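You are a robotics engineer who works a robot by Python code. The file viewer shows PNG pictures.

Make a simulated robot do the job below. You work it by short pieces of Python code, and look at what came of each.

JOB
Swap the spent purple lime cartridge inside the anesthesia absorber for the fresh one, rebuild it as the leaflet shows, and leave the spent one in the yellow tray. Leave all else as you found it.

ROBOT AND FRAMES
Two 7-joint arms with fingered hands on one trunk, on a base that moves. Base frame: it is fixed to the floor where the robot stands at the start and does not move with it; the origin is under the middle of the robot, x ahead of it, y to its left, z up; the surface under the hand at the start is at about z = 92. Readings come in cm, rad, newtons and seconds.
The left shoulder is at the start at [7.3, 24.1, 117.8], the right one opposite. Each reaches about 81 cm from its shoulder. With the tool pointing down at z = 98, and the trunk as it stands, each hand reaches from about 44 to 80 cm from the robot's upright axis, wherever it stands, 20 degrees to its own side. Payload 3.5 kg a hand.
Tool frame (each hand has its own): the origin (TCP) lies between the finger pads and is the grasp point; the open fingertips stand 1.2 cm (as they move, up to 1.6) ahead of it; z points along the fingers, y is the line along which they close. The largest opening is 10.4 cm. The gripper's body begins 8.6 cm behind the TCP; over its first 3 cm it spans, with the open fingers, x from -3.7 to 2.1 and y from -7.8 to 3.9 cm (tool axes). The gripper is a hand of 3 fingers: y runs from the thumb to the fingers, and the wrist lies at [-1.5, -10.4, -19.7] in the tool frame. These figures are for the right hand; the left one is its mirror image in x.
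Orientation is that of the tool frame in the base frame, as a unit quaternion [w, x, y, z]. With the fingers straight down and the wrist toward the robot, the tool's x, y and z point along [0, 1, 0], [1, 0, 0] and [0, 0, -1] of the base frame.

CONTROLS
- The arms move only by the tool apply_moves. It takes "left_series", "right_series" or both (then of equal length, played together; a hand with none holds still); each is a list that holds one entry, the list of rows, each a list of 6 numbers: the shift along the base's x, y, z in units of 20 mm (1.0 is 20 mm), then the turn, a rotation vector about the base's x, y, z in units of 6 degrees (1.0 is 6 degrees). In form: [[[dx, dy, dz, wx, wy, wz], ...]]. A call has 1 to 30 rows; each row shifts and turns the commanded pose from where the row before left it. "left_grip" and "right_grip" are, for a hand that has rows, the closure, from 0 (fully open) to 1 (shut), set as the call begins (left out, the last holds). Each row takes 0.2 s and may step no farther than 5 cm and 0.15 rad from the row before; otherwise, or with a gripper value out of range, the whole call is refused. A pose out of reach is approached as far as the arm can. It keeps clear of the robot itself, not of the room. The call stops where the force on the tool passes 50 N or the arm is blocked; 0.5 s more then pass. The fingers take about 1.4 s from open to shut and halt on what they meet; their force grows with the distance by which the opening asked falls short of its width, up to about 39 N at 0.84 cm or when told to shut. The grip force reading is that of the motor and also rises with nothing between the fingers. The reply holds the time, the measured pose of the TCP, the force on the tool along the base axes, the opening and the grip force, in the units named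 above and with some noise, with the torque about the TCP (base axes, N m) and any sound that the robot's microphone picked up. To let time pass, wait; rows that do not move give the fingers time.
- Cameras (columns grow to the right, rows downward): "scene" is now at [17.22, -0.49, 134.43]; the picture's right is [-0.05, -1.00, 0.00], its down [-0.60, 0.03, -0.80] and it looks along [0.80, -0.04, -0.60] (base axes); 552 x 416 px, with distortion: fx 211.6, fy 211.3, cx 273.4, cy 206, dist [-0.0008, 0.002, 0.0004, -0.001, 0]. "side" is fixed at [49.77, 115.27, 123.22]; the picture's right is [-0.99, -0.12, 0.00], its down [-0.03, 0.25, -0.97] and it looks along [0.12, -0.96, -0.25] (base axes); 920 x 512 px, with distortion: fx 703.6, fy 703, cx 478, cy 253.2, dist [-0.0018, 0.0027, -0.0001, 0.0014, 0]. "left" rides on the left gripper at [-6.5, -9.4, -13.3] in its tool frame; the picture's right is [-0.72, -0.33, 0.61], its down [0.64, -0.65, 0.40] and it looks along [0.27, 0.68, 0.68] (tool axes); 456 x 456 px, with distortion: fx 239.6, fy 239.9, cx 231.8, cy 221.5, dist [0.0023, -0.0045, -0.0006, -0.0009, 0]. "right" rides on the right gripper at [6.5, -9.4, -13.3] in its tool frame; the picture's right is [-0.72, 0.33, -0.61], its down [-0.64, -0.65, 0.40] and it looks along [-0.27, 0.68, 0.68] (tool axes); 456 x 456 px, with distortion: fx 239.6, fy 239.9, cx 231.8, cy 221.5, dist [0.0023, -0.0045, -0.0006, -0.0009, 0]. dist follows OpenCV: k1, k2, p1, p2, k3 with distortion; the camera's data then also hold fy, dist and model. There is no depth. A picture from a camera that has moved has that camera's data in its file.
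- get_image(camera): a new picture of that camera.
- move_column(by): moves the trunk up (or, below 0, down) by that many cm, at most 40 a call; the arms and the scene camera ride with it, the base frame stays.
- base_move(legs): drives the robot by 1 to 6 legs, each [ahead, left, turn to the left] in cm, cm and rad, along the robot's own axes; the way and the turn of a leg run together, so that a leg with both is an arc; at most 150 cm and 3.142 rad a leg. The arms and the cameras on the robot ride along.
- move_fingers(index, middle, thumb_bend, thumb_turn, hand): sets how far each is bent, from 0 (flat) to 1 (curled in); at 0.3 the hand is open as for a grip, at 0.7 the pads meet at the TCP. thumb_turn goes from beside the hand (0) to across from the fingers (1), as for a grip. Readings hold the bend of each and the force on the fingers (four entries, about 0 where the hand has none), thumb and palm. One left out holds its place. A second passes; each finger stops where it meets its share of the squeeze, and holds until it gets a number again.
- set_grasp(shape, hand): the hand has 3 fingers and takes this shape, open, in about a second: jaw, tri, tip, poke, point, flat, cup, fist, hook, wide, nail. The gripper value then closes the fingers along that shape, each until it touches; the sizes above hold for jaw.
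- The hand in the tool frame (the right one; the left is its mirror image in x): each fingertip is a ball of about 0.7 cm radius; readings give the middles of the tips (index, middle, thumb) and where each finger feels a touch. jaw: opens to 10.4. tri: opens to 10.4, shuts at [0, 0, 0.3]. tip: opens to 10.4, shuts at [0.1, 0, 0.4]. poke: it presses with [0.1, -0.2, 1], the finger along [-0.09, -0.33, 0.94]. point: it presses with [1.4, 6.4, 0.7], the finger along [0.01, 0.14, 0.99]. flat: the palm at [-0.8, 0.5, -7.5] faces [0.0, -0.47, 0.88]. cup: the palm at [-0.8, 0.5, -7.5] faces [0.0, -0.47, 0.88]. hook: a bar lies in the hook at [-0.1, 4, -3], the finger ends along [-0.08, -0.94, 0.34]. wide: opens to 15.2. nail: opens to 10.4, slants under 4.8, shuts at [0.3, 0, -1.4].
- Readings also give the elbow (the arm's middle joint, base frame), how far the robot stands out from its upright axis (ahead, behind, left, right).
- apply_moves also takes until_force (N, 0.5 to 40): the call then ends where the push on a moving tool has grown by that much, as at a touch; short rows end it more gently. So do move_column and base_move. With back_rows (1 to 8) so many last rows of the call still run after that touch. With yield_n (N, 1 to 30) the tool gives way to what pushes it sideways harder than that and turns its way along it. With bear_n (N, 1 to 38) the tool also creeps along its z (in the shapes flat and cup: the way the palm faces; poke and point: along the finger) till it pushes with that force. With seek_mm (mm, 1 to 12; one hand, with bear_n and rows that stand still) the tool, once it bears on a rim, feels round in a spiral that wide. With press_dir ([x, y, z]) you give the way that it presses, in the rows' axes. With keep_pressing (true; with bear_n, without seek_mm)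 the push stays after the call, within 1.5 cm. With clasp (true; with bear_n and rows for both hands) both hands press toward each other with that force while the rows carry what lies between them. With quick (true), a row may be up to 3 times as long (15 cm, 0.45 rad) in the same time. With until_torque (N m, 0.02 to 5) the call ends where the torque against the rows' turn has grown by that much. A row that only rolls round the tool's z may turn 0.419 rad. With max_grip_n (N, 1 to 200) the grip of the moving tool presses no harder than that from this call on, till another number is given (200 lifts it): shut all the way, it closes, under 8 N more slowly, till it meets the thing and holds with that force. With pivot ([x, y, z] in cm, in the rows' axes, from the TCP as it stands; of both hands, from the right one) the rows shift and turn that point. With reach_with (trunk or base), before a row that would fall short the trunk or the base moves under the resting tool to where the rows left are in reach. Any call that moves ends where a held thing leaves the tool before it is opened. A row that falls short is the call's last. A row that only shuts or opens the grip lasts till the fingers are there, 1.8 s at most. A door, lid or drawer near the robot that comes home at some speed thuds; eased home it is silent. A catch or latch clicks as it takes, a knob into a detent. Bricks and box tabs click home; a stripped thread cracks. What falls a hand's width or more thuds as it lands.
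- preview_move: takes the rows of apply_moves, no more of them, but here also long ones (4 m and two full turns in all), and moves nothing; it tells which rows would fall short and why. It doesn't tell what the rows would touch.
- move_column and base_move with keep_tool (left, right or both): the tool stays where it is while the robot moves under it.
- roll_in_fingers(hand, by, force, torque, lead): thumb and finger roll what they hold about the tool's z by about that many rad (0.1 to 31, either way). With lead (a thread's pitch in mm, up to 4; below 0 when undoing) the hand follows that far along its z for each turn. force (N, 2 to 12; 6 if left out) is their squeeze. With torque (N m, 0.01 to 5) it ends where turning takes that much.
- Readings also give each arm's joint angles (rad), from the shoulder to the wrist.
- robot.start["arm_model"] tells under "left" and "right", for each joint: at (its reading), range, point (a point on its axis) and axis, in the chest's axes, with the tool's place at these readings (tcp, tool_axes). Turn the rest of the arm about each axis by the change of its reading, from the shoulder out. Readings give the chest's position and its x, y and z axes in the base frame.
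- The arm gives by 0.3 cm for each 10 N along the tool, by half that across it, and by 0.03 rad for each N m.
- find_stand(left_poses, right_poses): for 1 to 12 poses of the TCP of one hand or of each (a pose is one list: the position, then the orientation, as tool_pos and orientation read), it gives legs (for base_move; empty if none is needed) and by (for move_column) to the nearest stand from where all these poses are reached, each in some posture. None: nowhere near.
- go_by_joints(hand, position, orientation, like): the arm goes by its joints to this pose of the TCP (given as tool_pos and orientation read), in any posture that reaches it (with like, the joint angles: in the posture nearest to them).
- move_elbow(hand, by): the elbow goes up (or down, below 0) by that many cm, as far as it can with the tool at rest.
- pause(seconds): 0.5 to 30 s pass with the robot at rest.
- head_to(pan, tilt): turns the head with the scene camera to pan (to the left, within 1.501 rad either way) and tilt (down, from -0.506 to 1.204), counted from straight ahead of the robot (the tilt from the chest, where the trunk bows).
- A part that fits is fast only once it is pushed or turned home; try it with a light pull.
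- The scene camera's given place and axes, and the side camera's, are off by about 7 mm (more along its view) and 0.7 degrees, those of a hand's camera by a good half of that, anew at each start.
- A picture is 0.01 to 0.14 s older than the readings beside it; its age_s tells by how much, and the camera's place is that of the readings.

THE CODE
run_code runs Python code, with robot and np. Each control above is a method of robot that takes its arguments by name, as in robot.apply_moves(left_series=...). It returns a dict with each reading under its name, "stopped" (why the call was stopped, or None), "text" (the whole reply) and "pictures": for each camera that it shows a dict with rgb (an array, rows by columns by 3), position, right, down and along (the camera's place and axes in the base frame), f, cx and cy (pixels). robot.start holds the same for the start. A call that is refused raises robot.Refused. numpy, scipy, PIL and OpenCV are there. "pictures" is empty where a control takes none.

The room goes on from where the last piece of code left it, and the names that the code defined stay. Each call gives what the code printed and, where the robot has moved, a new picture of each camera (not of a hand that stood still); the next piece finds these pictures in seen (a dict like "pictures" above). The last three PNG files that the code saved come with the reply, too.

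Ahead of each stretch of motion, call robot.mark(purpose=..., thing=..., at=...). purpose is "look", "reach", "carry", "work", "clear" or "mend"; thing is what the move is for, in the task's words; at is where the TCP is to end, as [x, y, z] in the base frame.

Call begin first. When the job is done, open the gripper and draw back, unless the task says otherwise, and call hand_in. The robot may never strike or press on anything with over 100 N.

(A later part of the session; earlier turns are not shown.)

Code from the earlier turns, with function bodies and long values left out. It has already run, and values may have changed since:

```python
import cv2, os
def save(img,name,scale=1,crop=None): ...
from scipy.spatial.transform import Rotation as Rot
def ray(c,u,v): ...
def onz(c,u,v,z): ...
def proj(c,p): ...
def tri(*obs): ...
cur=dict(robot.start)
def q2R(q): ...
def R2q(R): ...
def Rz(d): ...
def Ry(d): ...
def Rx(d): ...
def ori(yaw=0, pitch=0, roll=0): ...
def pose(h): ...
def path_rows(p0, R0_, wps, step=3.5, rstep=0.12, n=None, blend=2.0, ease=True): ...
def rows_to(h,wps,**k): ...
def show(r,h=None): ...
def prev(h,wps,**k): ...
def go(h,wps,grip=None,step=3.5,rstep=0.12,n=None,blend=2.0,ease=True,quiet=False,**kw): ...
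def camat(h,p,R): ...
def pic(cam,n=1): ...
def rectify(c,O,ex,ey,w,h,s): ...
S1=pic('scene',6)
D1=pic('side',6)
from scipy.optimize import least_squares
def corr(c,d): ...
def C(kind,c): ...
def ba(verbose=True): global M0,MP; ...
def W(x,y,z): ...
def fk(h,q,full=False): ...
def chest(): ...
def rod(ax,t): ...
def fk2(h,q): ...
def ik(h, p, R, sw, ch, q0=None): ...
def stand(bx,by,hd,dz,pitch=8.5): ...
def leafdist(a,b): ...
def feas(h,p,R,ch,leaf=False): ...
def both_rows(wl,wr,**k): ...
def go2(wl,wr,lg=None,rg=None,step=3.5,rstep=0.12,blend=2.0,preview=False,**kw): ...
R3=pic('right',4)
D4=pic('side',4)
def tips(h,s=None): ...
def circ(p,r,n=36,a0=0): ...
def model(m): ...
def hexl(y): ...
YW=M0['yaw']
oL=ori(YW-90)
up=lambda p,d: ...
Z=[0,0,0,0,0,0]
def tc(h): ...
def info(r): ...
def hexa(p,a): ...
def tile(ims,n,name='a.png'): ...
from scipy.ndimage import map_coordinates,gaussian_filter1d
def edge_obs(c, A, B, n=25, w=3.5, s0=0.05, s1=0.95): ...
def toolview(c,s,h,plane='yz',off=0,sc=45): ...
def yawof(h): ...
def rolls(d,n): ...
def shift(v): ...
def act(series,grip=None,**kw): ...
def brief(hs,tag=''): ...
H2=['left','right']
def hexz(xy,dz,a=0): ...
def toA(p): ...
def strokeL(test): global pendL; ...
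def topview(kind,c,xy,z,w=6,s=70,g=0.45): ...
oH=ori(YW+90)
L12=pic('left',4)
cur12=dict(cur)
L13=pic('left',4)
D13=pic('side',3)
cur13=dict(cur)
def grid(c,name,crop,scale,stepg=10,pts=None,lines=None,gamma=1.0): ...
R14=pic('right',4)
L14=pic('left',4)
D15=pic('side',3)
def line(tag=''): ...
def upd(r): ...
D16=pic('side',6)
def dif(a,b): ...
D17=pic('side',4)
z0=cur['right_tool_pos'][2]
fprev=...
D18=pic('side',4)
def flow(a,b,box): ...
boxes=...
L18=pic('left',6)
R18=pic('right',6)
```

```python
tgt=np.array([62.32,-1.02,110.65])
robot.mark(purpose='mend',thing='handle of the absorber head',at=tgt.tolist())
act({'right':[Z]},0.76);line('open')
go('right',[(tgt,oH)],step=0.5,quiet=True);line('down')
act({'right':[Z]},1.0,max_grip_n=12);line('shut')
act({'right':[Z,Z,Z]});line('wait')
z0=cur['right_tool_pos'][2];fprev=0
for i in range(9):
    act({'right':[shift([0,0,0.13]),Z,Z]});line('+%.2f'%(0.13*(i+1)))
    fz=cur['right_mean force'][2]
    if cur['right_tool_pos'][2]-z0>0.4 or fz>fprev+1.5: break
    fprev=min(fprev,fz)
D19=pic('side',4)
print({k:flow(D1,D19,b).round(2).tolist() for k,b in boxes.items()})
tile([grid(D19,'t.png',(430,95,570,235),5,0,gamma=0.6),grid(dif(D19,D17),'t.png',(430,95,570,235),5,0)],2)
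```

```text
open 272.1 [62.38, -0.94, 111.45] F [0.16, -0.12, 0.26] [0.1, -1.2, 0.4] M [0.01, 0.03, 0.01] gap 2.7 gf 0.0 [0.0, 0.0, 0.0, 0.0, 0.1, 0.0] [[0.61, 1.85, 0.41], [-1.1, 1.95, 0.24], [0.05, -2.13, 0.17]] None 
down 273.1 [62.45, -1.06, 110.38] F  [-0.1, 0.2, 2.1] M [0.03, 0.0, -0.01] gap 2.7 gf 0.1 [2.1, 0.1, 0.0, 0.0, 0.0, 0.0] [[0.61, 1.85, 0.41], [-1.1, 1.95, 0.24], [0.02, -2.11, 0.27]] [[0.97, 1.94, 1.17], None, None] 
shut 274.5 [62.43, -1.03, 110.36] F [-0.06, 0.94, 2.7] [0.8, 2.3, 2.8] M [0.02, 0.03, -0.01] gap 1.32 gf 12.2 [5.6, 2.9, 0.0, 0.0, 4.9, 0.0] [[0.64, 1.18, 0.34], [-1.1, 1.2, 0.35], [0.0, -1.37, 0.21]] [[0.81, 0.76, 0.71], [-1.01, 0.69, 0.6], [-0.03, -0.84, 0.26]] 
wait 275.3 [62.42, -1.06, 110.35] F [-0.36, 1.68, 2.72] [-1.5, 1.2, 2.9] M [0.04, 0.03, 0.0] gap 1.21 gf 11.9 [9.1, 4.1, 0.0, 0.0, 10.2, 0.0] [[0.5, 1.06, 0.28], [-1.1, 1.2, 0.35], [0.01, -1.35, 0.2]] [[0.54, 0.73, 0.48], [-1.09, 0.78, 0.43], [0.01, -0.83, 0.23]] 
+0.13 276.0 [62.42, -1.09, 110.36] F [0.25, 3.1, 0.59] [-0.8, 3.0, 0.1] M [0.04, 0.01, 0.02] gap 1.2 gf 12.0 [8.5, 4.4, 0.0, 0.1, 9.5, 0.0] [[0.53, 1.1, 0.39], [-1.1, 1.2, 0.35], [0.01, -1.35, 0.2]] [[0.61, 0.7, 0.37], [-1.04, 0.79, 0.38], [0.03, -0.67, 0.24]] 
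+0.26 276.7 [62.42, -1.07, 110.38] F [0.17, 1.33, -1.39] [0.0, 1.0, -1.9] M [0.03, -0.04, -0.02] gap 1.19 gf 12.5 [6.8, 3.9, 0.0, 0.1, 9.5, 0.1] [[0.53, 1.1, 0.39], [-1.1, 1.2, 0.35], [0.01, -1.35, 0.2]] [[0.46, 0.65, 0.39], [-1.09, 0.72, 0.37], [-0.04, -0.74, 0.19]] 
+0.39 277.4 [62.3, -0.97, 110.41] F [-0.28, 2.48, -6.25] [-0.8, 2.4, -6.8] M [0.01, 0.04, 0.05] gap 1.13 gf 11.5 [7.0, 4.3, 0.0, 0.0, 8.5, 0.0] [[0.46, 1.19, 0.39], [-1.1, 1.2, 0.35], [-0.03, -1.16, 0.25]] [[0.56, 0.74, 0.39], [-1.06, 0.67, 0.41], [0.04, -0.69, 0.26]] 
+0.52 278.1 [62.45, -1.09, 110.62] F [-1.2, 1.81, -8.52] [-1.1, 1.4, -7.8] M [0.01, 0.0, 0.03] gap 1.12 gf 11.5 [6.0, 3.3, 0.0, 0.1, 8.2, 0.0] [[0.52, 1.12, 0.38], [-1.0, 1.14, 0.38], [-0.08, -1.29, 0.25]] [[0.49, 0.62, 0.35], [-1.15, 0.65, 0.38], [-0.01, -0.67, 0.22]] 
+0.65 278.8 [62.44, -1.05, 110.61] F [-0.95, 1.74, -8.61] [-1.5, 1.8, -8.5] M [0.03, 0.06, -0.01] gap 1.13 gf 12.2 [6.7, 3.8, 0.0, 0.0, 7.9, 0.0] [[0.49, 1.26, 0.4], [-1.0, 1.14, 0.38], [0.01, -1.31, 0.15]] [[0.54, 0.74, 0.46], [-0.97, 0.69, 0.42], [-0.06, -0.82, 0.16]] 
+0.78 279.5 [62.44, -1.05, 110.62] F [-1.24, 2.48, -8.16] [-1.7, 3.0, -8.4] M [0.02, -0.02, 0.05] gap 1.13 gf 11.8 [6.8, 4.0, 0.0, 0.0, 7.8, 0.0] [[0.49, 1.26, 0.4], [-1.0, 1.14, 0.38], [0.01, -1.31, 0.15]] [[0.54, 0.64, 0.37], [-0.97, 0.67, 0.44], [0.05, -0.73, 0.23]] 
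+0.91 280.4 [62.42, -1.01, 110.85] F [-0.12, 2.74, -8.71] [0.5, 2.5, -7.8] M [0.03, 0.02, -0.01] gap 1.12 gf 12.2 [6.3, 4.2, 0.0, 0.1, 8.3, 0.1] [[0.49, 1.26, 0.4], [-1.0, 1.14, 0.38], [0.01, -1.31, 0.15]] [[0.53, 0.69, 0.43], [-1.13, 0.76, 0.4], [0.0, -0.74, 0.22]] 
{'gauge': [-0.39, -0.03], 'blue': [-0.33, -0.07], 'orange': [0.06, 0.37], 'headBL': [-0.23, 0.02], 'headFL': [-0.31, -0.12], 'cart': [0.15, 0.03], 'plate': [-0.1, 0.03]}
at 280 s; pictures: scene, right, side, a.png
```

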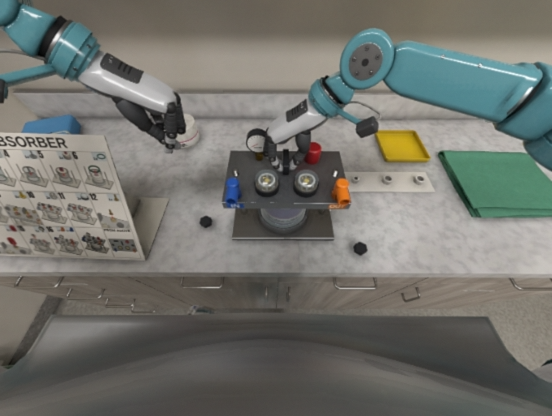

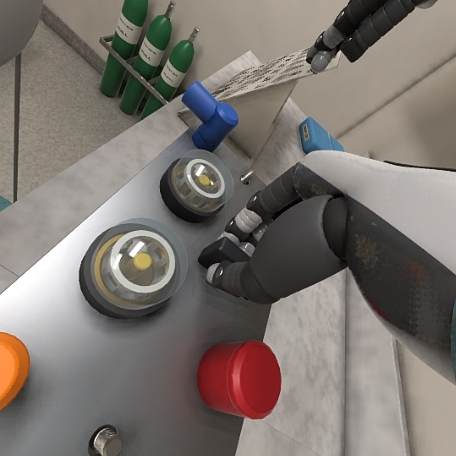

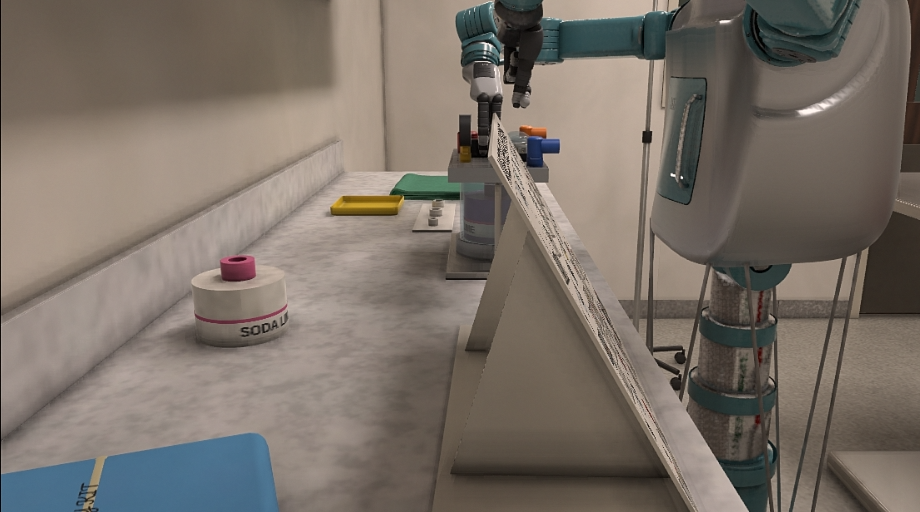

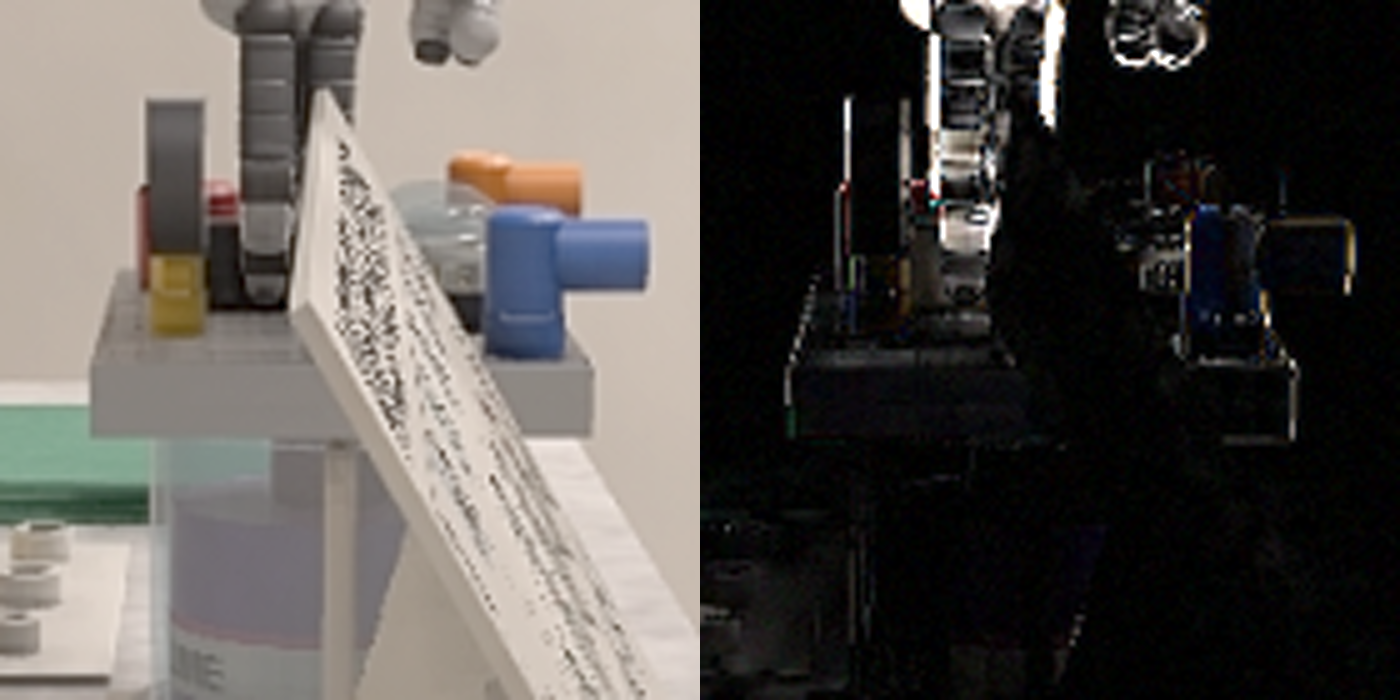

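```python
act({'right':[Z,Z,Z]},1.0,max_grip_n=16);line('16N')
z0=cur['right_tool_pos'][2];fprev=cur['right_mean force'][2]
for i in range(4):
    act({'right':[shift([0,0,0.12]),Z,Z]});line('+%.2f'%(0.12*(i+1)))
    fz=cur['right_mean force'][2]
    if cur['right_tool_pos'][2]-z0>0.3 or fz>fprev+1.5: break
    fprev=min(fprev,fz)
D20=pic('side',4)
print({k:flow(D1,D20,b).round(2).tolist() for k,b in boxes.items()})
```

```text
16N 281.1 [62.43, -1.02, 110.86] F [0.82, 2.79, -8.32] [1.5, 2.9, -8.1] M [0.03, 0.02, -0.01] gap 1.06 gf 15.6 [8.4, 5.7, 0.1, 0.0, 11.8, 0.0] [[0.63, 1.22, 0.48], [-1.07, 1.2, 0.4], [0.01, -1.31, 0.15]] [[0.53, 0.68, 0.39], [-1.1, 0.74, 0.39], [0.02, -0.67, 0.17]] 
+0.12 281.8 [62.4, -1.02, 110.99] F [1.02, 1.8, -10.59] [1.8, 2.2, -10.6] M [0.04, 0.02, 0.0] gap 1.05 gf 16.2 [8.0, 5.7, 0.1, 0.0, 11.8, 0.0] [[0.63, 1.22, 0.48], [-1.07, 1.2, 0.4], [0.01, -1.31, 0.15]] [[0.58, 0.71, 0.38], [-1.11, 0.69, 0.42], [-0.05, -0.72, 0.14]] 
+0.24 282.5 [62.43, -1.0, 111.01] F [0.21, 0.86, -11.58] [-0.6, 0.3, -11.8] M [0.03, -0.02, -0.01] gap 1.05 gf 16.0 [7.7, 5.4, 0.0, 0.0, 12.3, 0.0] [[0.59, 1.1, 0.43], [-1.07, 1.2, 0.4], [0.06, -1.29, 0.18]] [[0.6, 0.71, 0.38], [-1.11, 0.69, 0.37], [0.08, -0.76, 0.19]] 
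+0.36 283.2 [62.45, -1.06, 111.52] F [1.21, 1.04, -1.96] [0.1, 1.7, 0.4] M [0.08, -0.05, 0.06] gap 1.03 gf 16.3 [6.8, 5.5, 0.0, 0.1, 10.7, 0.0] [[0.55, 0.83, 0.32], [-1.08, 1.01, 0.27], [0.1, -0.88, 0.08]] [[0.65, 0.67, 0.23], [-1.53, 0.64, 0.86], [0.14, -0.73, 0.04]] 
{'gauge': [-0.38, -0.43], 'blue': [-0.28, -0.06], 'orange': [0.08, 0.1], 'headBL': [-0.21, 0.01], 'headFL': [-0.29, -0.03], 'cart': [0.2, 0.03], 'plate': [-0.1, 0.02]}
at 283 s; pictures: scene, right, side
```

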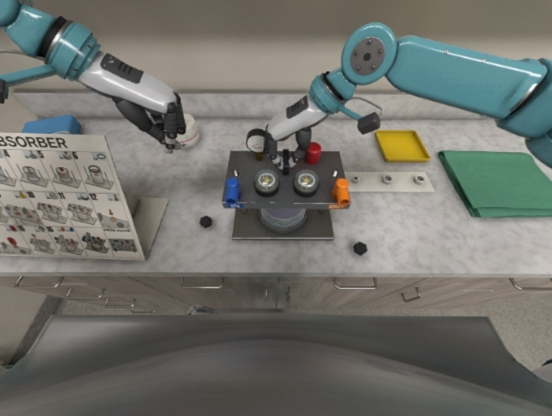

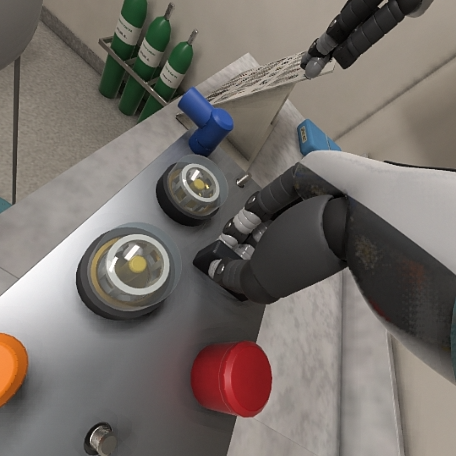

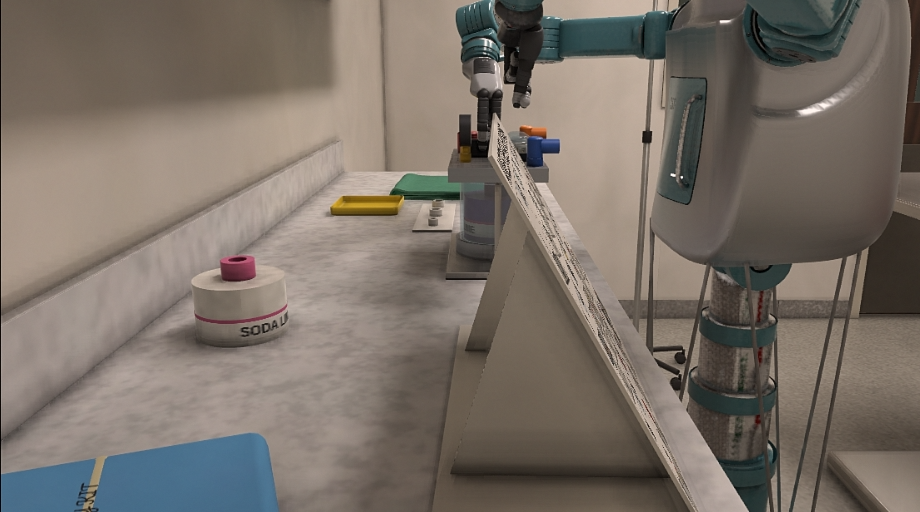

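```python
def lineL(tag=''):
    print(tag,cur['clock'],cur['left_tool_pos'],'F',cur.get('left_mean force') or '',cur['left_force'],'M',cur['left_moment'],cur['left_finger forces'],cur['left_fingertips'],cur.get('left_touch'),cur['stopped'] or '')
pp=W(-2.2,12.0,110.6)
robot.mark(purpose='mend',thing='absorber head',at=up(pp,-0.6).tolist())
act({'right':[Z]},0.68)
r=go('left',[(up(pp,5),oL),(pp,oL)],step=2.0,quiet=True,max_grip_n=200,grip=0.95);lineL('over')
Dref=pic('side',4)
r=act({'left':[shift([0,0,-0.15])]*6},until_force=5);lineL('touch')
for i in range(10):
    act({'left':[shift([0,0,-0.15]),Z,Z]});lineL()
    d=pic('side',3);fo=flow(Dref,d,boxes['orange']);fl=flow(Dref,d,boxes['headFL']);print('   orange',fo,'left end',fl)
    if fo[1]<-0.8 or cur['left_mean force'][2]>26: break
```

```text
over 286.9 [57.54, 10.62, 110.58] F  [-0.2, -1.0, -0.8] M [0.0, -0.01, -0.01] [0.1, 0.0, 0.0, 0.0, 0.0, 0.0] [[-0.39, -0.76, -0.23], [0.96, -0.39, -4.78], [0.29, 0.52, -0.29]] None 
touch 288.7 [57.72, 10.46, 110.32] F  [1.3, -0.9, 11.1] M [-0.47, -0.16, 0.16] [0.0, 0.0, 0.0, 0.1, 0.1, 0.0] [[-0.09, 0.88, 0.41], [0.93, -0.37, -4.64], [-0.02, -1.06, 0.29]] None stopped in row 6 (left hand): the force on the tool changed by as much as was asked; the commanded pose now lies on the row's line, as far along as the tool got
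 289.8 [57.72, 10.2, 110.36] F [1.69, -2.07, 8.13] [1.2, -2.7, 5.1] M [0.27, 0.12, -0.04] [0.7, 0.0, 0.2, 0.0, 0.0, 0.1] [[-0.09, 0.88, 0.41], [0.93, -0.37, -4.64], [-0.02, -1.06, 0.29]] [[-0.38, 1.08, 1.23], None, None] 
   orange [-0.4  -0.07] left end [0.84 0.25]
 293.2 [57.73, 10.2, 110.32] F [1.57, -1.61, 12.41] [0.9, -1.8, 11.1] M [-0.13, 0.0, 0.03] [10.7, 0.0, 0.1, 0.0, 0.5, 0.1] [[-0.09, 0.88, 0.41], [0.93, -0.37, -4.64], [-0.02, -1.06, 0.29]] [[-0.44, 1.12, 1.08], None, [0.52, -1.26, 1.11]] 
   orange [-0.14 -0.12] left end [0.83 0.41]
 294.4 [57.73, 10.2, 110.31] F [1.19, -0.73, 15.14] [0.6, 0.0, 14.6] M [-0.07, 0.0, 0.04] [11.7, 0.0, 0.1, 0.0, 3.4, 0.0] [[-0.09, 0.88, 0.41], [0.93, -0.37, -4.64], [-0.02, -1.06, 0.29]] [[-0.43, 1.01, 1.23], None, [0.37, -1.3, 1.17]] 
   orange [ 0.08 -0.62] left end [0.83 0.77]
 295.2 [57.72, 10.26, 110.27] F [1.11, -0.34, 16.64] [1.0, 0.0, 15.8] M [-0.18, 0.02, 0.03] [16.0, 0.0, 0.0, 0.0, 0.5, 0.1] [[-0.09, 0.88, 0.41], [0.93, -0.37, -4.64], [0.13, -1.09, 0.33]] [[-0.41, 1.11, 1.26], None, [0.26, -1.33, 1.26]] 
   orange [ 0.36 -1.07] left end [0.81 1.1 ]
at 295 s; pictures: scene, right, left, side
```

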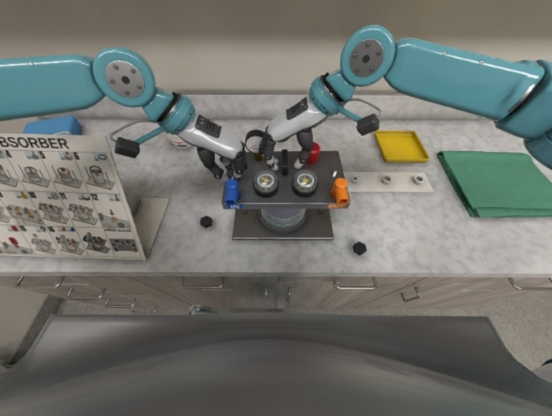

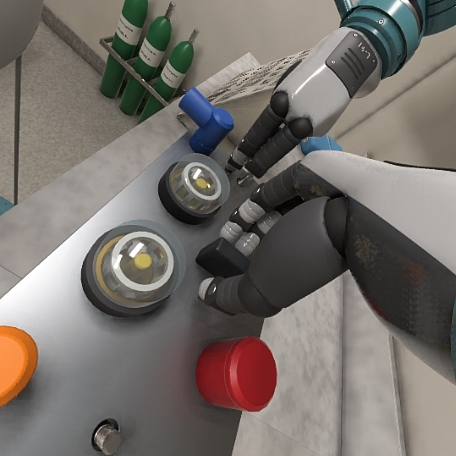

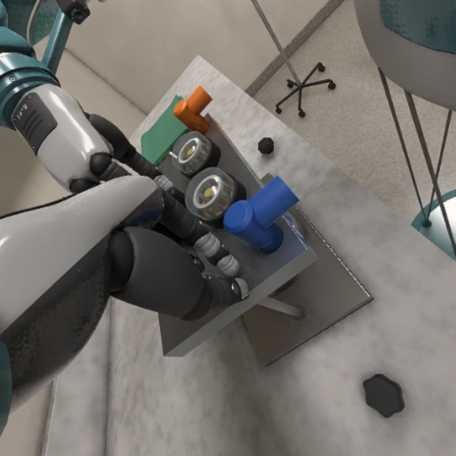

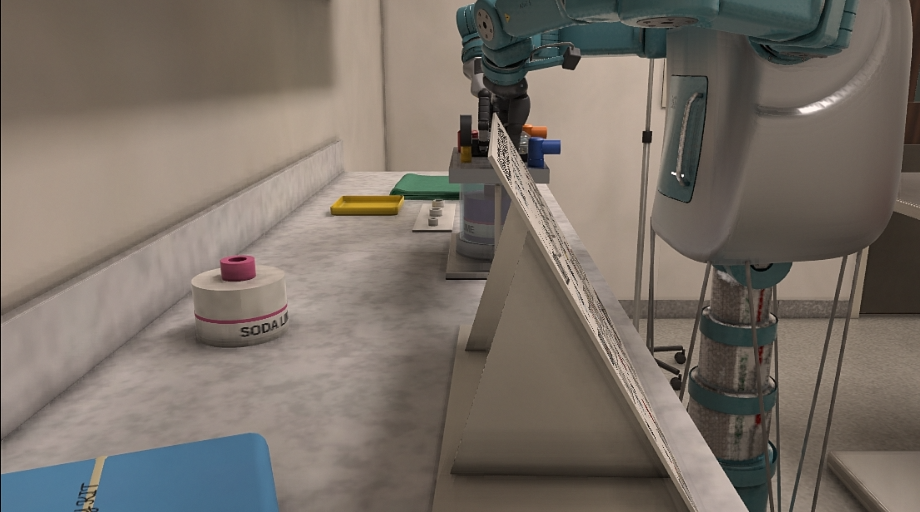

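```python
robot.mark(purpose='clear',thing='absorber head',at=W(1,-3,119).tolist())
pl,_=pose('left');pr,_=pose('right')
act({'left':[shift([0,0,0.3])]*3});lineL('eased')
r=go2([(up(pl,6),None),(W(-2,14,120),None)],[(up(pr,7),None),(W(0,-4,120),None)],step=2.5)
D21=pic('side',4);print({k:flow(D1,D21,b).round(2).tolist() for k,b in boxes.items()})
ch0=chest();rb=np.array(cur['robot x, y, heading'])
def chestAt(x,y,hd,dz=0):
    c,R=chest();rb=np.array(cur['robot x, y, heading']);Q=Rz(hd-np.degrees(rb[2]))
    return np.array([x,y,dz])+Q.apply(c-[rb[0],rb[1],0]),Q.as_matrix()@R
Bst=W(-42,-10,0);chB=chestAt(Bst[0],Bst[1],YW);print(Bst)
tipF=np.array([-0.25,10.6,-2.0])
def claspPose(h,tip,tilt=68,tf=None):
    tf=np.array(tipF*([1,1,1] if h=='right' else [-1,1,1])) if tf is None else tf
    R=ori(YW-90 if h=='right' else YW+90,-tilt);return np.array(tip)-R.apply(tf),R
q0={'right':[1.5,0.7,-1.3,1.7,1.0,-1.4,2.2],'left':[1.5,0.7,-1.3,1.7,1.0,-1.4,2.2]}
for tilt in(62,70):
  for n,h,tip in[('abs','right',W(0,-13.6,108.1)),('abs','left',W(0,13.6,108.1)),('up','right',W(0,-13.6,114)),('up','left',W(0,13.6,114)),('park','right',W(-1,-46.6,93.4)),('park','left',W(-1,-19.4,93.4))]:
    p,R=claspPose(h,tip,tilt);o=[]
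    for sw in(-40,-20,0,20,40):
        s=ik(h,p,R,sw,chB,q0[h]);o.append('--' if s is None else '%5.2fj%d'%(s[1].min(),s[1].argmin()+1))
    s=ik(h,p,R,0,chB,q0[h]);print(tilt,n,h,o,None if s is None else (s[0],toA(s[2]),toA(s[3])))
```

```text
eased 296.3 [57.72, 10.37, 110.37] F  [-0.3, 0.1, 4.4] M [-0.05, -0.02, 0.01] [5.4, 0.0, 0.0, 0.0, 0.0, 0.0] [[-0.1, 1.09, 0.5], [0.93, -0.37, -4.64], [-0.05, -0.96, 0.35]] [[-0.27, 1.29, 1.15], None, None] 
left pos [57.47, 12.73, 120.04] z [-0. -0. -1.] y [ 0.13 -0.99 -0.  ] F [-0.7, -0.7, 0.2] M [-0.02, -0.03, 0.05] gap 0.38 gf 0.1 ff [0.1, 0.1, 0.1, 0.0, 0.0, 0.0] q [ 1.86  0.85 -1.56  1.91  2.1  -1.13 -0.55] elbow [39.37, 43.94, 135.91]
right pos [61.9, -4.9, 119.96] z [ 0.   -0.01 -1.  ] y [-0.13  0.99 -0.01] F [0.1, -0.2, 0.5] M [0.01, 0.07, -0.01] gap 3.33 gf 0.0 ff [0.1, 0.0, 0.0, 0.0, 0.0, 0.0] q [ 1.7   0.66 -1.36  1.78  1.94 -1.22 -0.44] elbow [54.2, -39.89, 132.99]
t 298.4 stopped None []
{'gauge': [0.31, -0.29], 'blue': [0.4, -0.15], 'orange': [-0.16, 0.2], 'headBL': [0.71, 0.0], 'headFL': [0.52, -0.07], 'cart': [-0.25, -0.02], 'plate': [-0.1, 0.01]}
[ 20.96 -16.42   0.  ]
62 abs right [' 0.10j7', ' 0.06j7', ' 0.09j7', ' 0.19j7', ' 0.35j3'] (array([ 1.71,  0.5 , -1.53,  1.85,  1.76, -1.21,  2.91]), array([ -9.94, -45.9 , 133.06]), array([ -1.25, -19.37, 135.  ]))
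62 abs left [' 0.13j6', ' 0.43j6', ' 0.55j4', ' 0.32j3', '-0.10j3'] (array([ 1.77,  1.07, -1.6 ,  1.96,  1.95, -1.29,  2.43]), array([-20.9 ,  39.22, 133.08]), array([ -1.26,  19.38, 135.  ]))
62 up right [' 0.04j7', ' 0.04j7', ' 0.10j7', ' 0.22j7', ' 0.38j5'] (array([ 1.82,  0.49, -1.47,  1.8 ,  1.88, -1.29,  2.91]), array([-10.21, -45.47, 136.24]), array([ -1.25, -19.37, 140.9 ]))
62 up left [' 0.07j6', ' 0.36j6', ' 0.56j7', ' 0.31j3', '-0.09j3'] (array([ 1.96,  1.04, -1.64,  1.91,  2.08, -1.38,  2.44]), array([-20.94,  38.74, 136.29]), array([ -1.26,  19.39, 140.9 ]))
62 park right [' 0.21j6', ' 0.49j6', ' 0.75j4', ' 0.34j3', '-0.24j3'] (array([ 0.99,  1.28, -1.14,  1.77,  1.78, -1.24,  1.93]), array([-28.05, -62.1 , 125.11]), array([ -2.25, -52.38, 120.3 ]))
62 park left [' 0.15j7', ' 0.05j7', '-0.01j7', '-0.01j7', ' 0.13j7'] (array([ 1.46,  0.06, -1.71,  1.51,  1.46, -0.98,  3.01]), array([ -7.99,  13.32, 125.19]), array([ -2.26, -13.63, 120.29]))
70 abs right [' 0.15j7', ' 0.13j7', ' 0.17j7', ' 0.31j7', ' 0.28j3'] (array([ 1.69,  0.62, -1.54,  1.91,  1.81, -1.06,  2.83]), array([-11.49, -49.07, 132.49]), array([ -1.25, -23.06, 133.94]))
70 abs left [' 0.22j6', ' 0.51j6', ' 0.58j4', ' 0.23j3', '-0.19j3'] (array([ 1.76,  1.15, -1.62,  1.93,  2.07, -1.22,  2.28]), array([-23.03,  40.58, 132.49]), array([ -1.26,  23.06, 133.93]))
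70 up right [' 0.08j7', ' 0.09j7', ' 0.17j7', ' 0.33j7', ' 0.24j5'] (array([ 1.81,  0.61, -1.49,  1.87,  1.94, -1.15,  2.83]), array([-11.69, -48.7 , 135.69]), array([ -1.25, -23.06, 139.84]))
70 up left [' 0.17j6', ' 0.45j6', ' 0.62j4', ' 0.20j3', '-0.20j3'] (array([ 1.98,  1.12, -1.7 ,  1.89,  2.19, -1.3 ,  2.31]), array([-23.02,  40.16, 135.7 ]), array([ -1.26,  23.06, 139.83]))
70 park right [' 0.23j6', ' 0.50j6', ' 0.76j6', ' 0.39j3', '-0.24j3'] (array([ 0.87,  1.3 , -1.02,  1.66,  1.94, -1.25,  1.76]), array([-29.01, -62.3 , 124.58]), array([ -2.25, -56.06, 119.23]))
70 park left [' 0.19j7', ' 0.08j7', ' 0.01j7', ' 0.02j7', ' 0.21j7'] (array([ 1.44,  0.18, -1.72,  1.61,  1.46, -0.83,  2.99]), array([ -8.22,  16.87, 124.6 ]), array([ -2.27,  -9.94, 119.24]))
at 298 s; pictures: scene, right, left, side
```

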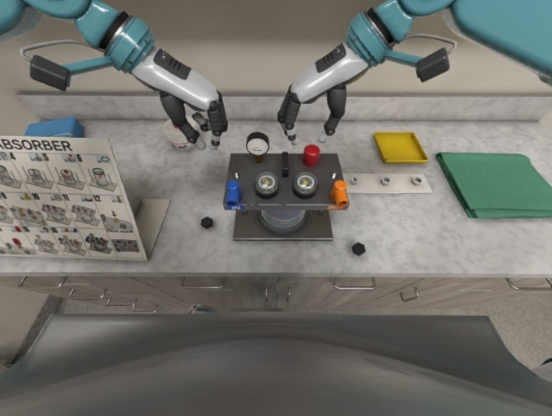

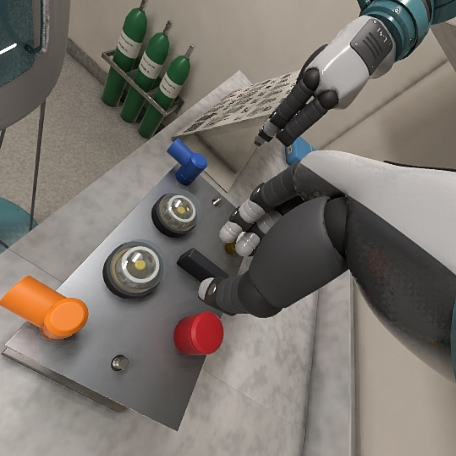

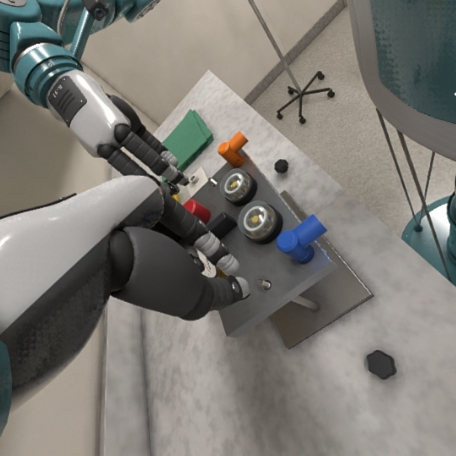

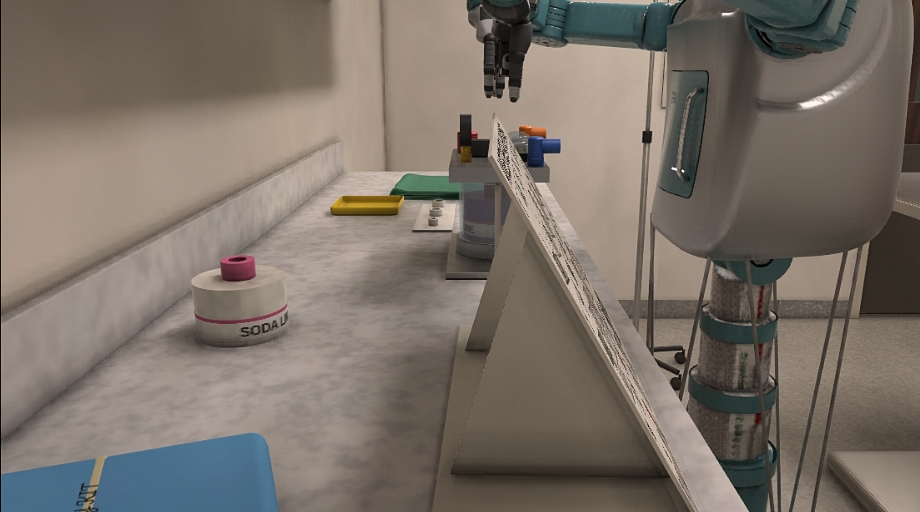

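```python
def claspPose(h,tip,tilt=68,lean=0,tf=None):
    tf=np.array(tipF*([1,1,1] if h=='right' else [-1,1,1])) if tf is None else tf
    R=Rz(YW)*Ry(-lean)*ori(-90 if h=='right' else 90,-tilt);return np.array(tip)-R.apply(tf),R
for st in[(-50,-13,0),(-53,-13,0),(-50,-13,6)]:
  Bst=W(st[0],st[1],0);chB=chestAt(Bst[0],Bst[1],YW,st[2]);print(st)
  for lean in(0,15):
   for n,h,tip in[('up','right',W(0,-13.6,114)),('up','left',W(0,13.6,114)),('park','right',W(-1,-45.6,93.4)),('park','left',W(-1,-18.4,93.4)),('mid','left',W(-1,-18.4,114))]:
    p,R=claspPose(h,tip,68,lean);o=[]
    for sw in(-40,-20,0,20,40):
        s=ik(h,p,R,sw,chB,q0[h]);o.append('--' if s is None else '%5.2fj%d'%(s[1].min(),s[1].argmin()+1))
    s=ik(h,p,R,0,chB,q0[h]);print(' ',lean,n,h,' '.join(o),None if s is None else (toA(s[2]).round(),toA(s[3]).round()))
for nm,c,k,uvs in[('R3',R3,'right',[(340,0),(456,165),(362,0),(456,135)]),('S1',S1,'scene',[(150,8),(400,18)])]:
    for uv in uvs:
        o,d=ray(C(k,c),*uv);print(nm,uv,toA(o),Rz(-YW).apply(d), 'slope',d[2]/Rz(-YW).apply(d)[0])
```

```text
(-50, -13, 0)
  0 up right  0.30j6  0.32j7  0.38j7  0.52j7  0.19j5 (array([-17., -45., 136.]), array([ -1., -22., 140.]))
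  0 up left  0.12j6  0.36j6  0.58j6  0.38j3 -0.04j3 (array([-26.,  34., 136.]), array([ -1.,  22., 140.]))
  0 park right  0.31j6  0.55j6  0.77j6  0.54j3  0.04j3 (array([-29., -61., 125.]), array([ -2., -54., 120.]))
  0 park left  0.47j7  0.40j7  0.40j7  0.49j7  0.28j3 (array([-16.,  14., 125.]), array([ -2., -10., 120.]))
  0 mid left  0.27j7  0.25j7  0.30j7  0.42j7  0.23j5 (array([-16.,  14., 136.]), array([ -2., -10., 140.]))
  15 up right  0.26j7  0.19j7  0.18j7  0.24j7  0.38j3 (array([-18., -48., 135.]), array([ -8., -22., 139.]))
  15 up left  0.29j6  0.58j6  0.69j4  0.19j3 -0.22j3 (array([-31.,  37., 135.]), array([ -8.,  22., 139.]))
  15 park right  0.51j6  0.78j6  0.80j4  0.45j3 -0.13j3 (array([-34., -64., 124.]), array([ -9., -54., 118.]))
  15 park left  0.34j7  0.18j7  0.03j7 -0.10j7 -0.23j7 (array([-17.,  16., 124.]), array([ -9., -10., 118.]))
  15 mid left  0.19j7  0.10j7  0.07j7  0.11j7  0.27j7 (array([-16.,  17., 135.]), array([ -9., -10., 139.]))
(-53, -13, 0)
  0 up right  0.32j6  0.44j7  0.50j7  0.54j5  0.16j5 (array([-19., -43., 136.]), array([ -1., -22., 140.]))
  0 up left  0.13j6  0.34j6  0.54j6  0.39j5  0.03j3 (array([-27.,  32., 136.]), array([ -1.,  22., 140.]))
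  0 park right  0.33j6  0.54j6  0.74j6  0.56j5  0.12j3 (array([-29., -59., 125.]), array([ -2., -54., 120.]))
  0 park left  0.44j2  0.51j2  0.52j2  0.47j2  0.26j5 (array([-19.,  12., 125.]), array([ -2., -10., 120.]))
  0 mid left  0.36j6  0.38j7  0.43j7  0.51j2  0.19j5 (array([-19.,  12., 136.]), array([ -2., -10., 140.]))
  15 up right  0.35j7  0.29j7  0.29j7  0.37j7  0.37j3 (array([-20., -47., 135.]), array([ -8., -22., 139.]))
  15 up left  0.30j6  0.57j6  0.82j6  0.29j3 -0.13j3 (array([-32.,  36., 135.]), array([ -8.,  22., 139.]))
  15 park right  0.53j6  0.78j6  0.94j4  0.51j3 -0.04j3 (array([-35., -63., 124.]), array([ -9., -54., 118.]))
  15 park left  0.44j7  0.29j7  0.18j7  0.11j7  0.13j7 (array([-20.,  15., 124.]), array([ -9., -10., 118.]))
  15 mid left  0.29j7  0.21j7  0.19j7  0.25j7  0.42j7 (array([-19.,  16., 135.]), array([ -9., -10., 139.]))
(-50, -13, 6)
  0 up right  0.37j7  0.35j7  0.39j7  0.52j7  0.25j5 (array([-17., -45., 139.]), array([ -1., -22., 140.]))
  0 up left  0.19j6  0.44j6  0.67j6  0.40j3 -0.03j3 (array([-26.,  34., 139.]), array([ -1.,  22., 140.]))
  0 park right  0.41j6  0.62j6  0.84j6  0.63j5  0.15j3 (array([-28., -60., 128.]), array([ -2., -54., 120.]))
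  0 park left  0.48j2  0.50j7  0.50j7  0.48j2  0.23j3 (array([-17.,  13., 128.]), array([ -2., -10., 120.]))
  0 mid left  0.30j7  0.27j7  0.30j7  0.42j7  0.29j5 (array([-16.,  15., 139.]), array([ -2., -10., 140.]))
  15 up right  0.30j7  0.20j7  0.16j7  0.17j7  0.33j3 (array([-18., -48., 138.]), array([ -8., -22., 139.]))
  15 up left  0.36j6  0.65j6  0.66j4  0.23j3 -0.20j3 (array([-31.,  38., 138.]), array([ -8.,  22., 139.]))
  15 park right  0.61j6  0.87j6  0.91j4  0.64j3  0.04j3 (array([-34., -63., 127.]), array([ -9., -54., 118.]))
  15 park left  0.41j7  0.23j7  0.06j7 -0.12j7 -0.36j7 (array([-17.,  15., 127.]), array([ -9., -10., 118.]))
  15 mid left  0.22j7  0.11j7  0.04j7  0.04j7  0.15j7 (array([-16.,  17., 138.]), array([ -9., -10., 139.]))
R3 (340, 0) [-19.81 -10.88 144.79] [ 0.99 -0.14 -0.01] slope -0.013874416424423624
R3 (456, 165) [-19.81 -10.88 144.79] [ 0.74 -0.68  0.  ] slope 0.0014198103719556638
R3 (362, 0) [-19.81 -10.88 144.79] [ 0.98 -0.18  0.03] slope 0.026174077283832402
R3 (456, 135) [-19.81 -10.88 144.79] [ 0.79 -0.61  0.04] slope 0.046962182908045526
S1 (150, 8) [-44.5    6.24 134.86] [0.97 0.22 0.1 ] slope 0.10470607432717867
S1 (400, 18) [-44.5    6.24 134.86] [ 0.82 -0.56  0.08] slope 0.09849628197316529
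at 298 s; pictures: none, as the robot has not moved
```

```python
def drive(xy,hd,**kw):
    rb=np.array(cur['robot x, y, heading']);th=np.radians(hd)-rb[2]
    d=Rot.from_euler('z',-(rb[2]+th/2)).apply([xy[0]-rb[0],xy[1]-rb[1],0])
    if abs(th)>1e-3: d=d*(th/2)/np.sin(th/2)
    r=upd(robot.base_move(legs=[[float(d[0]),float(d[1]),float(th)]],**kw));print('base',cur['robot x, y, heading'],r['stopped'],cur['stands out']);return r
def poses_to_rows(h,PS):
    p,R=pose(h);rows=[]
    for pn,Rn in PS:
        rows.append([float(x) for x in list((pn-p)/2)+list(np.degrees((Rn*R.inv()).as_rotvec())/6)]);p,R=pn,Rn
    return rows
def jointpath(h,p1,R1,qseed,n,sw=0):
    ch=chest();qa=np.array(cur[h+'_joint angles']);qb=ik(h,p1,R1,sw,ch,qseed)[0]
    p0,R0_=pose(h);w=np.ones(n);w[0]=w[-1]=0.5;ss=np.cumsum(w)/w.sum()
    F=lambda q:(ch[0]+ch[1]@fk2(h,q)[0],Rot.from_matrix(ch[1]@fk2(h,q)[1]))
    ea=p0-F(qa)[0];eR=(R0_*F(qa)[1].inv()).as_rotvec();PS=[]
    for s in ss:
        p,R=F(qa*(1-s)+qb*s);PS.append((p+ea*(1-s),Rot.from_rotvec(eR*(1-s))*R))
    PS[-1]=(np.array(p1),R1);return PS
Bst=W(-52,-13,0)
robot.mark(purpose='reach',thing='absorber head, by its two ends',at=claspPose('right',W(0,-15.5,115))[0].tolist())
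drive(Bst,YW)
PSs={h:jointpath(h,*claspPose(h,W(0,s*15.5,115)),q0[h],24) for h,s in(('left',1),('right',-1))}
RW={h:poses_to_rows(h,PSs[h]) for h in H2}
for h in H2:
    a=np.array(RW[h]);print(h,np.linalg.norm(a[:,:3],axis=1).max()*2,np.radians(np.linalg.norm(a[:,3:],axis=1).max()*6))
    print(np.array([np.r_[toA(p),toA(p+R.apply([6.5 if h=='right' else -6.5,-9.4,-13.3]))] for p,R in PSs[h][::4]]).round(1))
print(robot.preview_move(left_series=[RW['left']],right_series=[RW['right']])['text'])
```

```text
base [11.67, -20.89, 0.134] None [48.1, 24.0, 51.0, 47.0]
left 1.1256989819674705 0.1366645573790024
[[-12.   -1.3 120.  -18.5   7.6 133.6]
 [-11.1   0.2 120.8 -16.3   6.1 136.5]
 [ -9.6   1.5 121.9 -11.9   5.3 138.9]
 [ -7.3   2.8 123.   -6.1   6.1 140.2]
 [ -4.4   4.7 123.8  -0.1   9.2 140.2]
 [ -1.4   7.5 124.1   4.8  14.4 139. ]]
right 0.8631371109708157 0.13692240995383648
[[-10.1 -19.3 119.9 -16.5 -28.2 133.6]
 [-10.2 -17.5 120.8 -15.1 -23.6 136.5]
 [ -9.5 -15.1 122.  -11.4 -19.4 138.9]
 [ -7.6 -12.8 123.1  -6.1 -16.5 140.2]
 [ -4.9 -10.9 123.9  -0.3 -15.7 140.1]
 [ -1.7  -9.8 124.2   4.6 -16.9 138.9]]
every row is in reach
left fingertips at the last pose, as now bent (base frame): [[60.3, 8.7, 123.0], [58.8, 12.7, 126.2], [60.3, 8.0, 124.9]]
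right fingertips at the last pose, as now bent (base frame): [[63.5, -10.9, 121.8], [61.8, -11.1, 121.9], [62.7, -9.3, 126.4]]
at 300 s; pictures: scene, right, left, side
```

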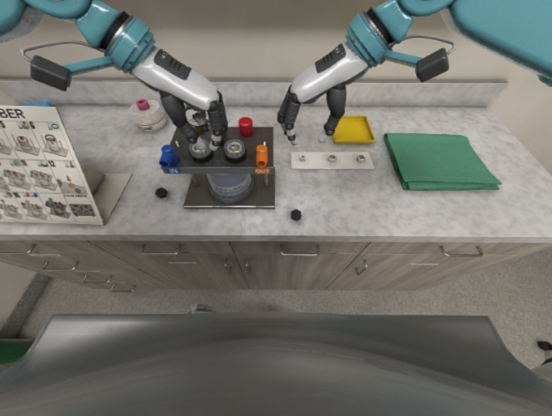

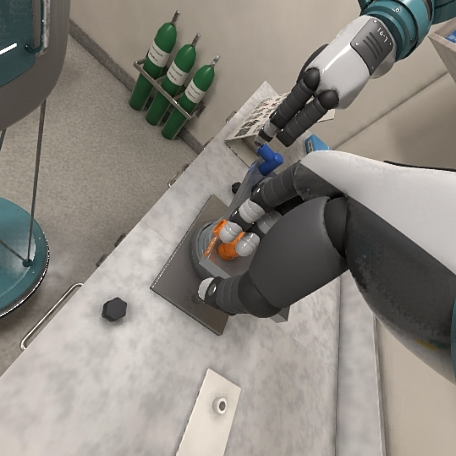

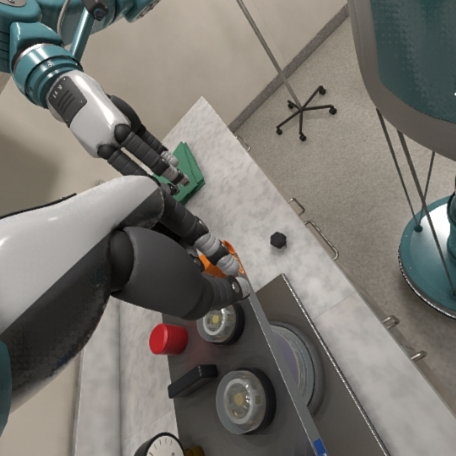

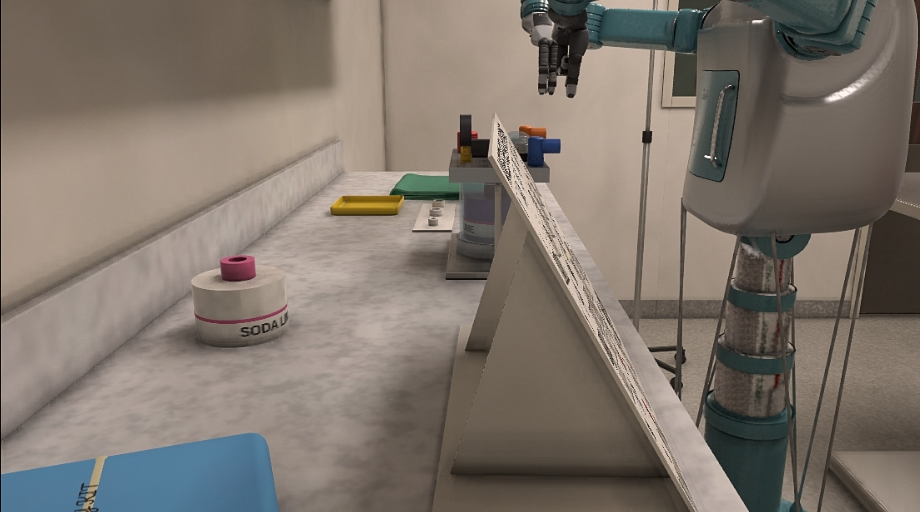

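```python
r=upd(robot.apply_moves(left_series=[RW['left']],right_series=[RW['right']],left_grip=0.6,right_grip=0.6,max_grip_n=200));show(r)
if not r['stopped']:
    upd(robot.set_grasp(shape='flat',hand='right'));r=upd(robot.set_grasp(shape='flat',hand='left'))
    print(cur['left_fingertips'],cur['right_fingertips'],cur['left_bend'],cur['right_bend']);print(toA(tips('left')),toA(tips('right')))
S22=pic('scene',5);R22=pic('right',5);L22=pic('left',5);cur22=dict(cur)
grid(C('scene',S22),'a.png',(130,20,330,220),6,0,pts=np.vstack([tips('left'),tips('right')]),gamma=0.7)
```

```text
left pos [60.19, 8.66, 124.09] z [ 0.12 -0.92 -0.37] y [-0.04  0.37 -0.93] F [-0.3, -0.2, -0.6] M [-0.04, -0.01, 0.0] gap 3.96 gf 0.2 ff [0.0, 0.0, 0.0, 0.1, 0.0, 0.1] q [ 2.13  0.85 -2.06  1.32  2.42 -1.37  1.9 ] elbow [29.0, 27.15, 140.03]
right pos [63.03, -10.46, 124.33] z [-0.13  0.92 -0.37] y [ 0.05 -0.37 -0.93] F [0.4, -0.3, 0.1] M [-0.01, -0.06, 0.01] gap 4.04 gf 0.0 ff [0.1, 0.1, 0.0, 0.0, 0.0, 0.1] q [ 1.98  0.34 -1.79  1.3   2.27 -1.15  2.41] elbow [47.41, -47.88, 140.42]
t 306.2 stopped None []
[[-1.08, 9.42, -2.2], [1.08, 9.86, -1.28], [-4.4, 5.4, -4.48]] [[1.16, 9.64, -2.43], [-1.12, 10.63, -1.88], [4.12, 5.56, -4.73]] [0.03, 0.05, 0.33, 0.18] [0.0, 0.0, 0.32, 0.0]
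[[  1.29  15.33 116.16]
 [ -0.87  14.65 115.4 ]
 [  4.59  15.94 120.76]] [[  1.64 -15.38 116.28]
 [ -0.65 -15.25 115.16]
 [  4.61 -15.98 120.91]]
at 308 s; pictures: scene, right, left, side, a.png
```

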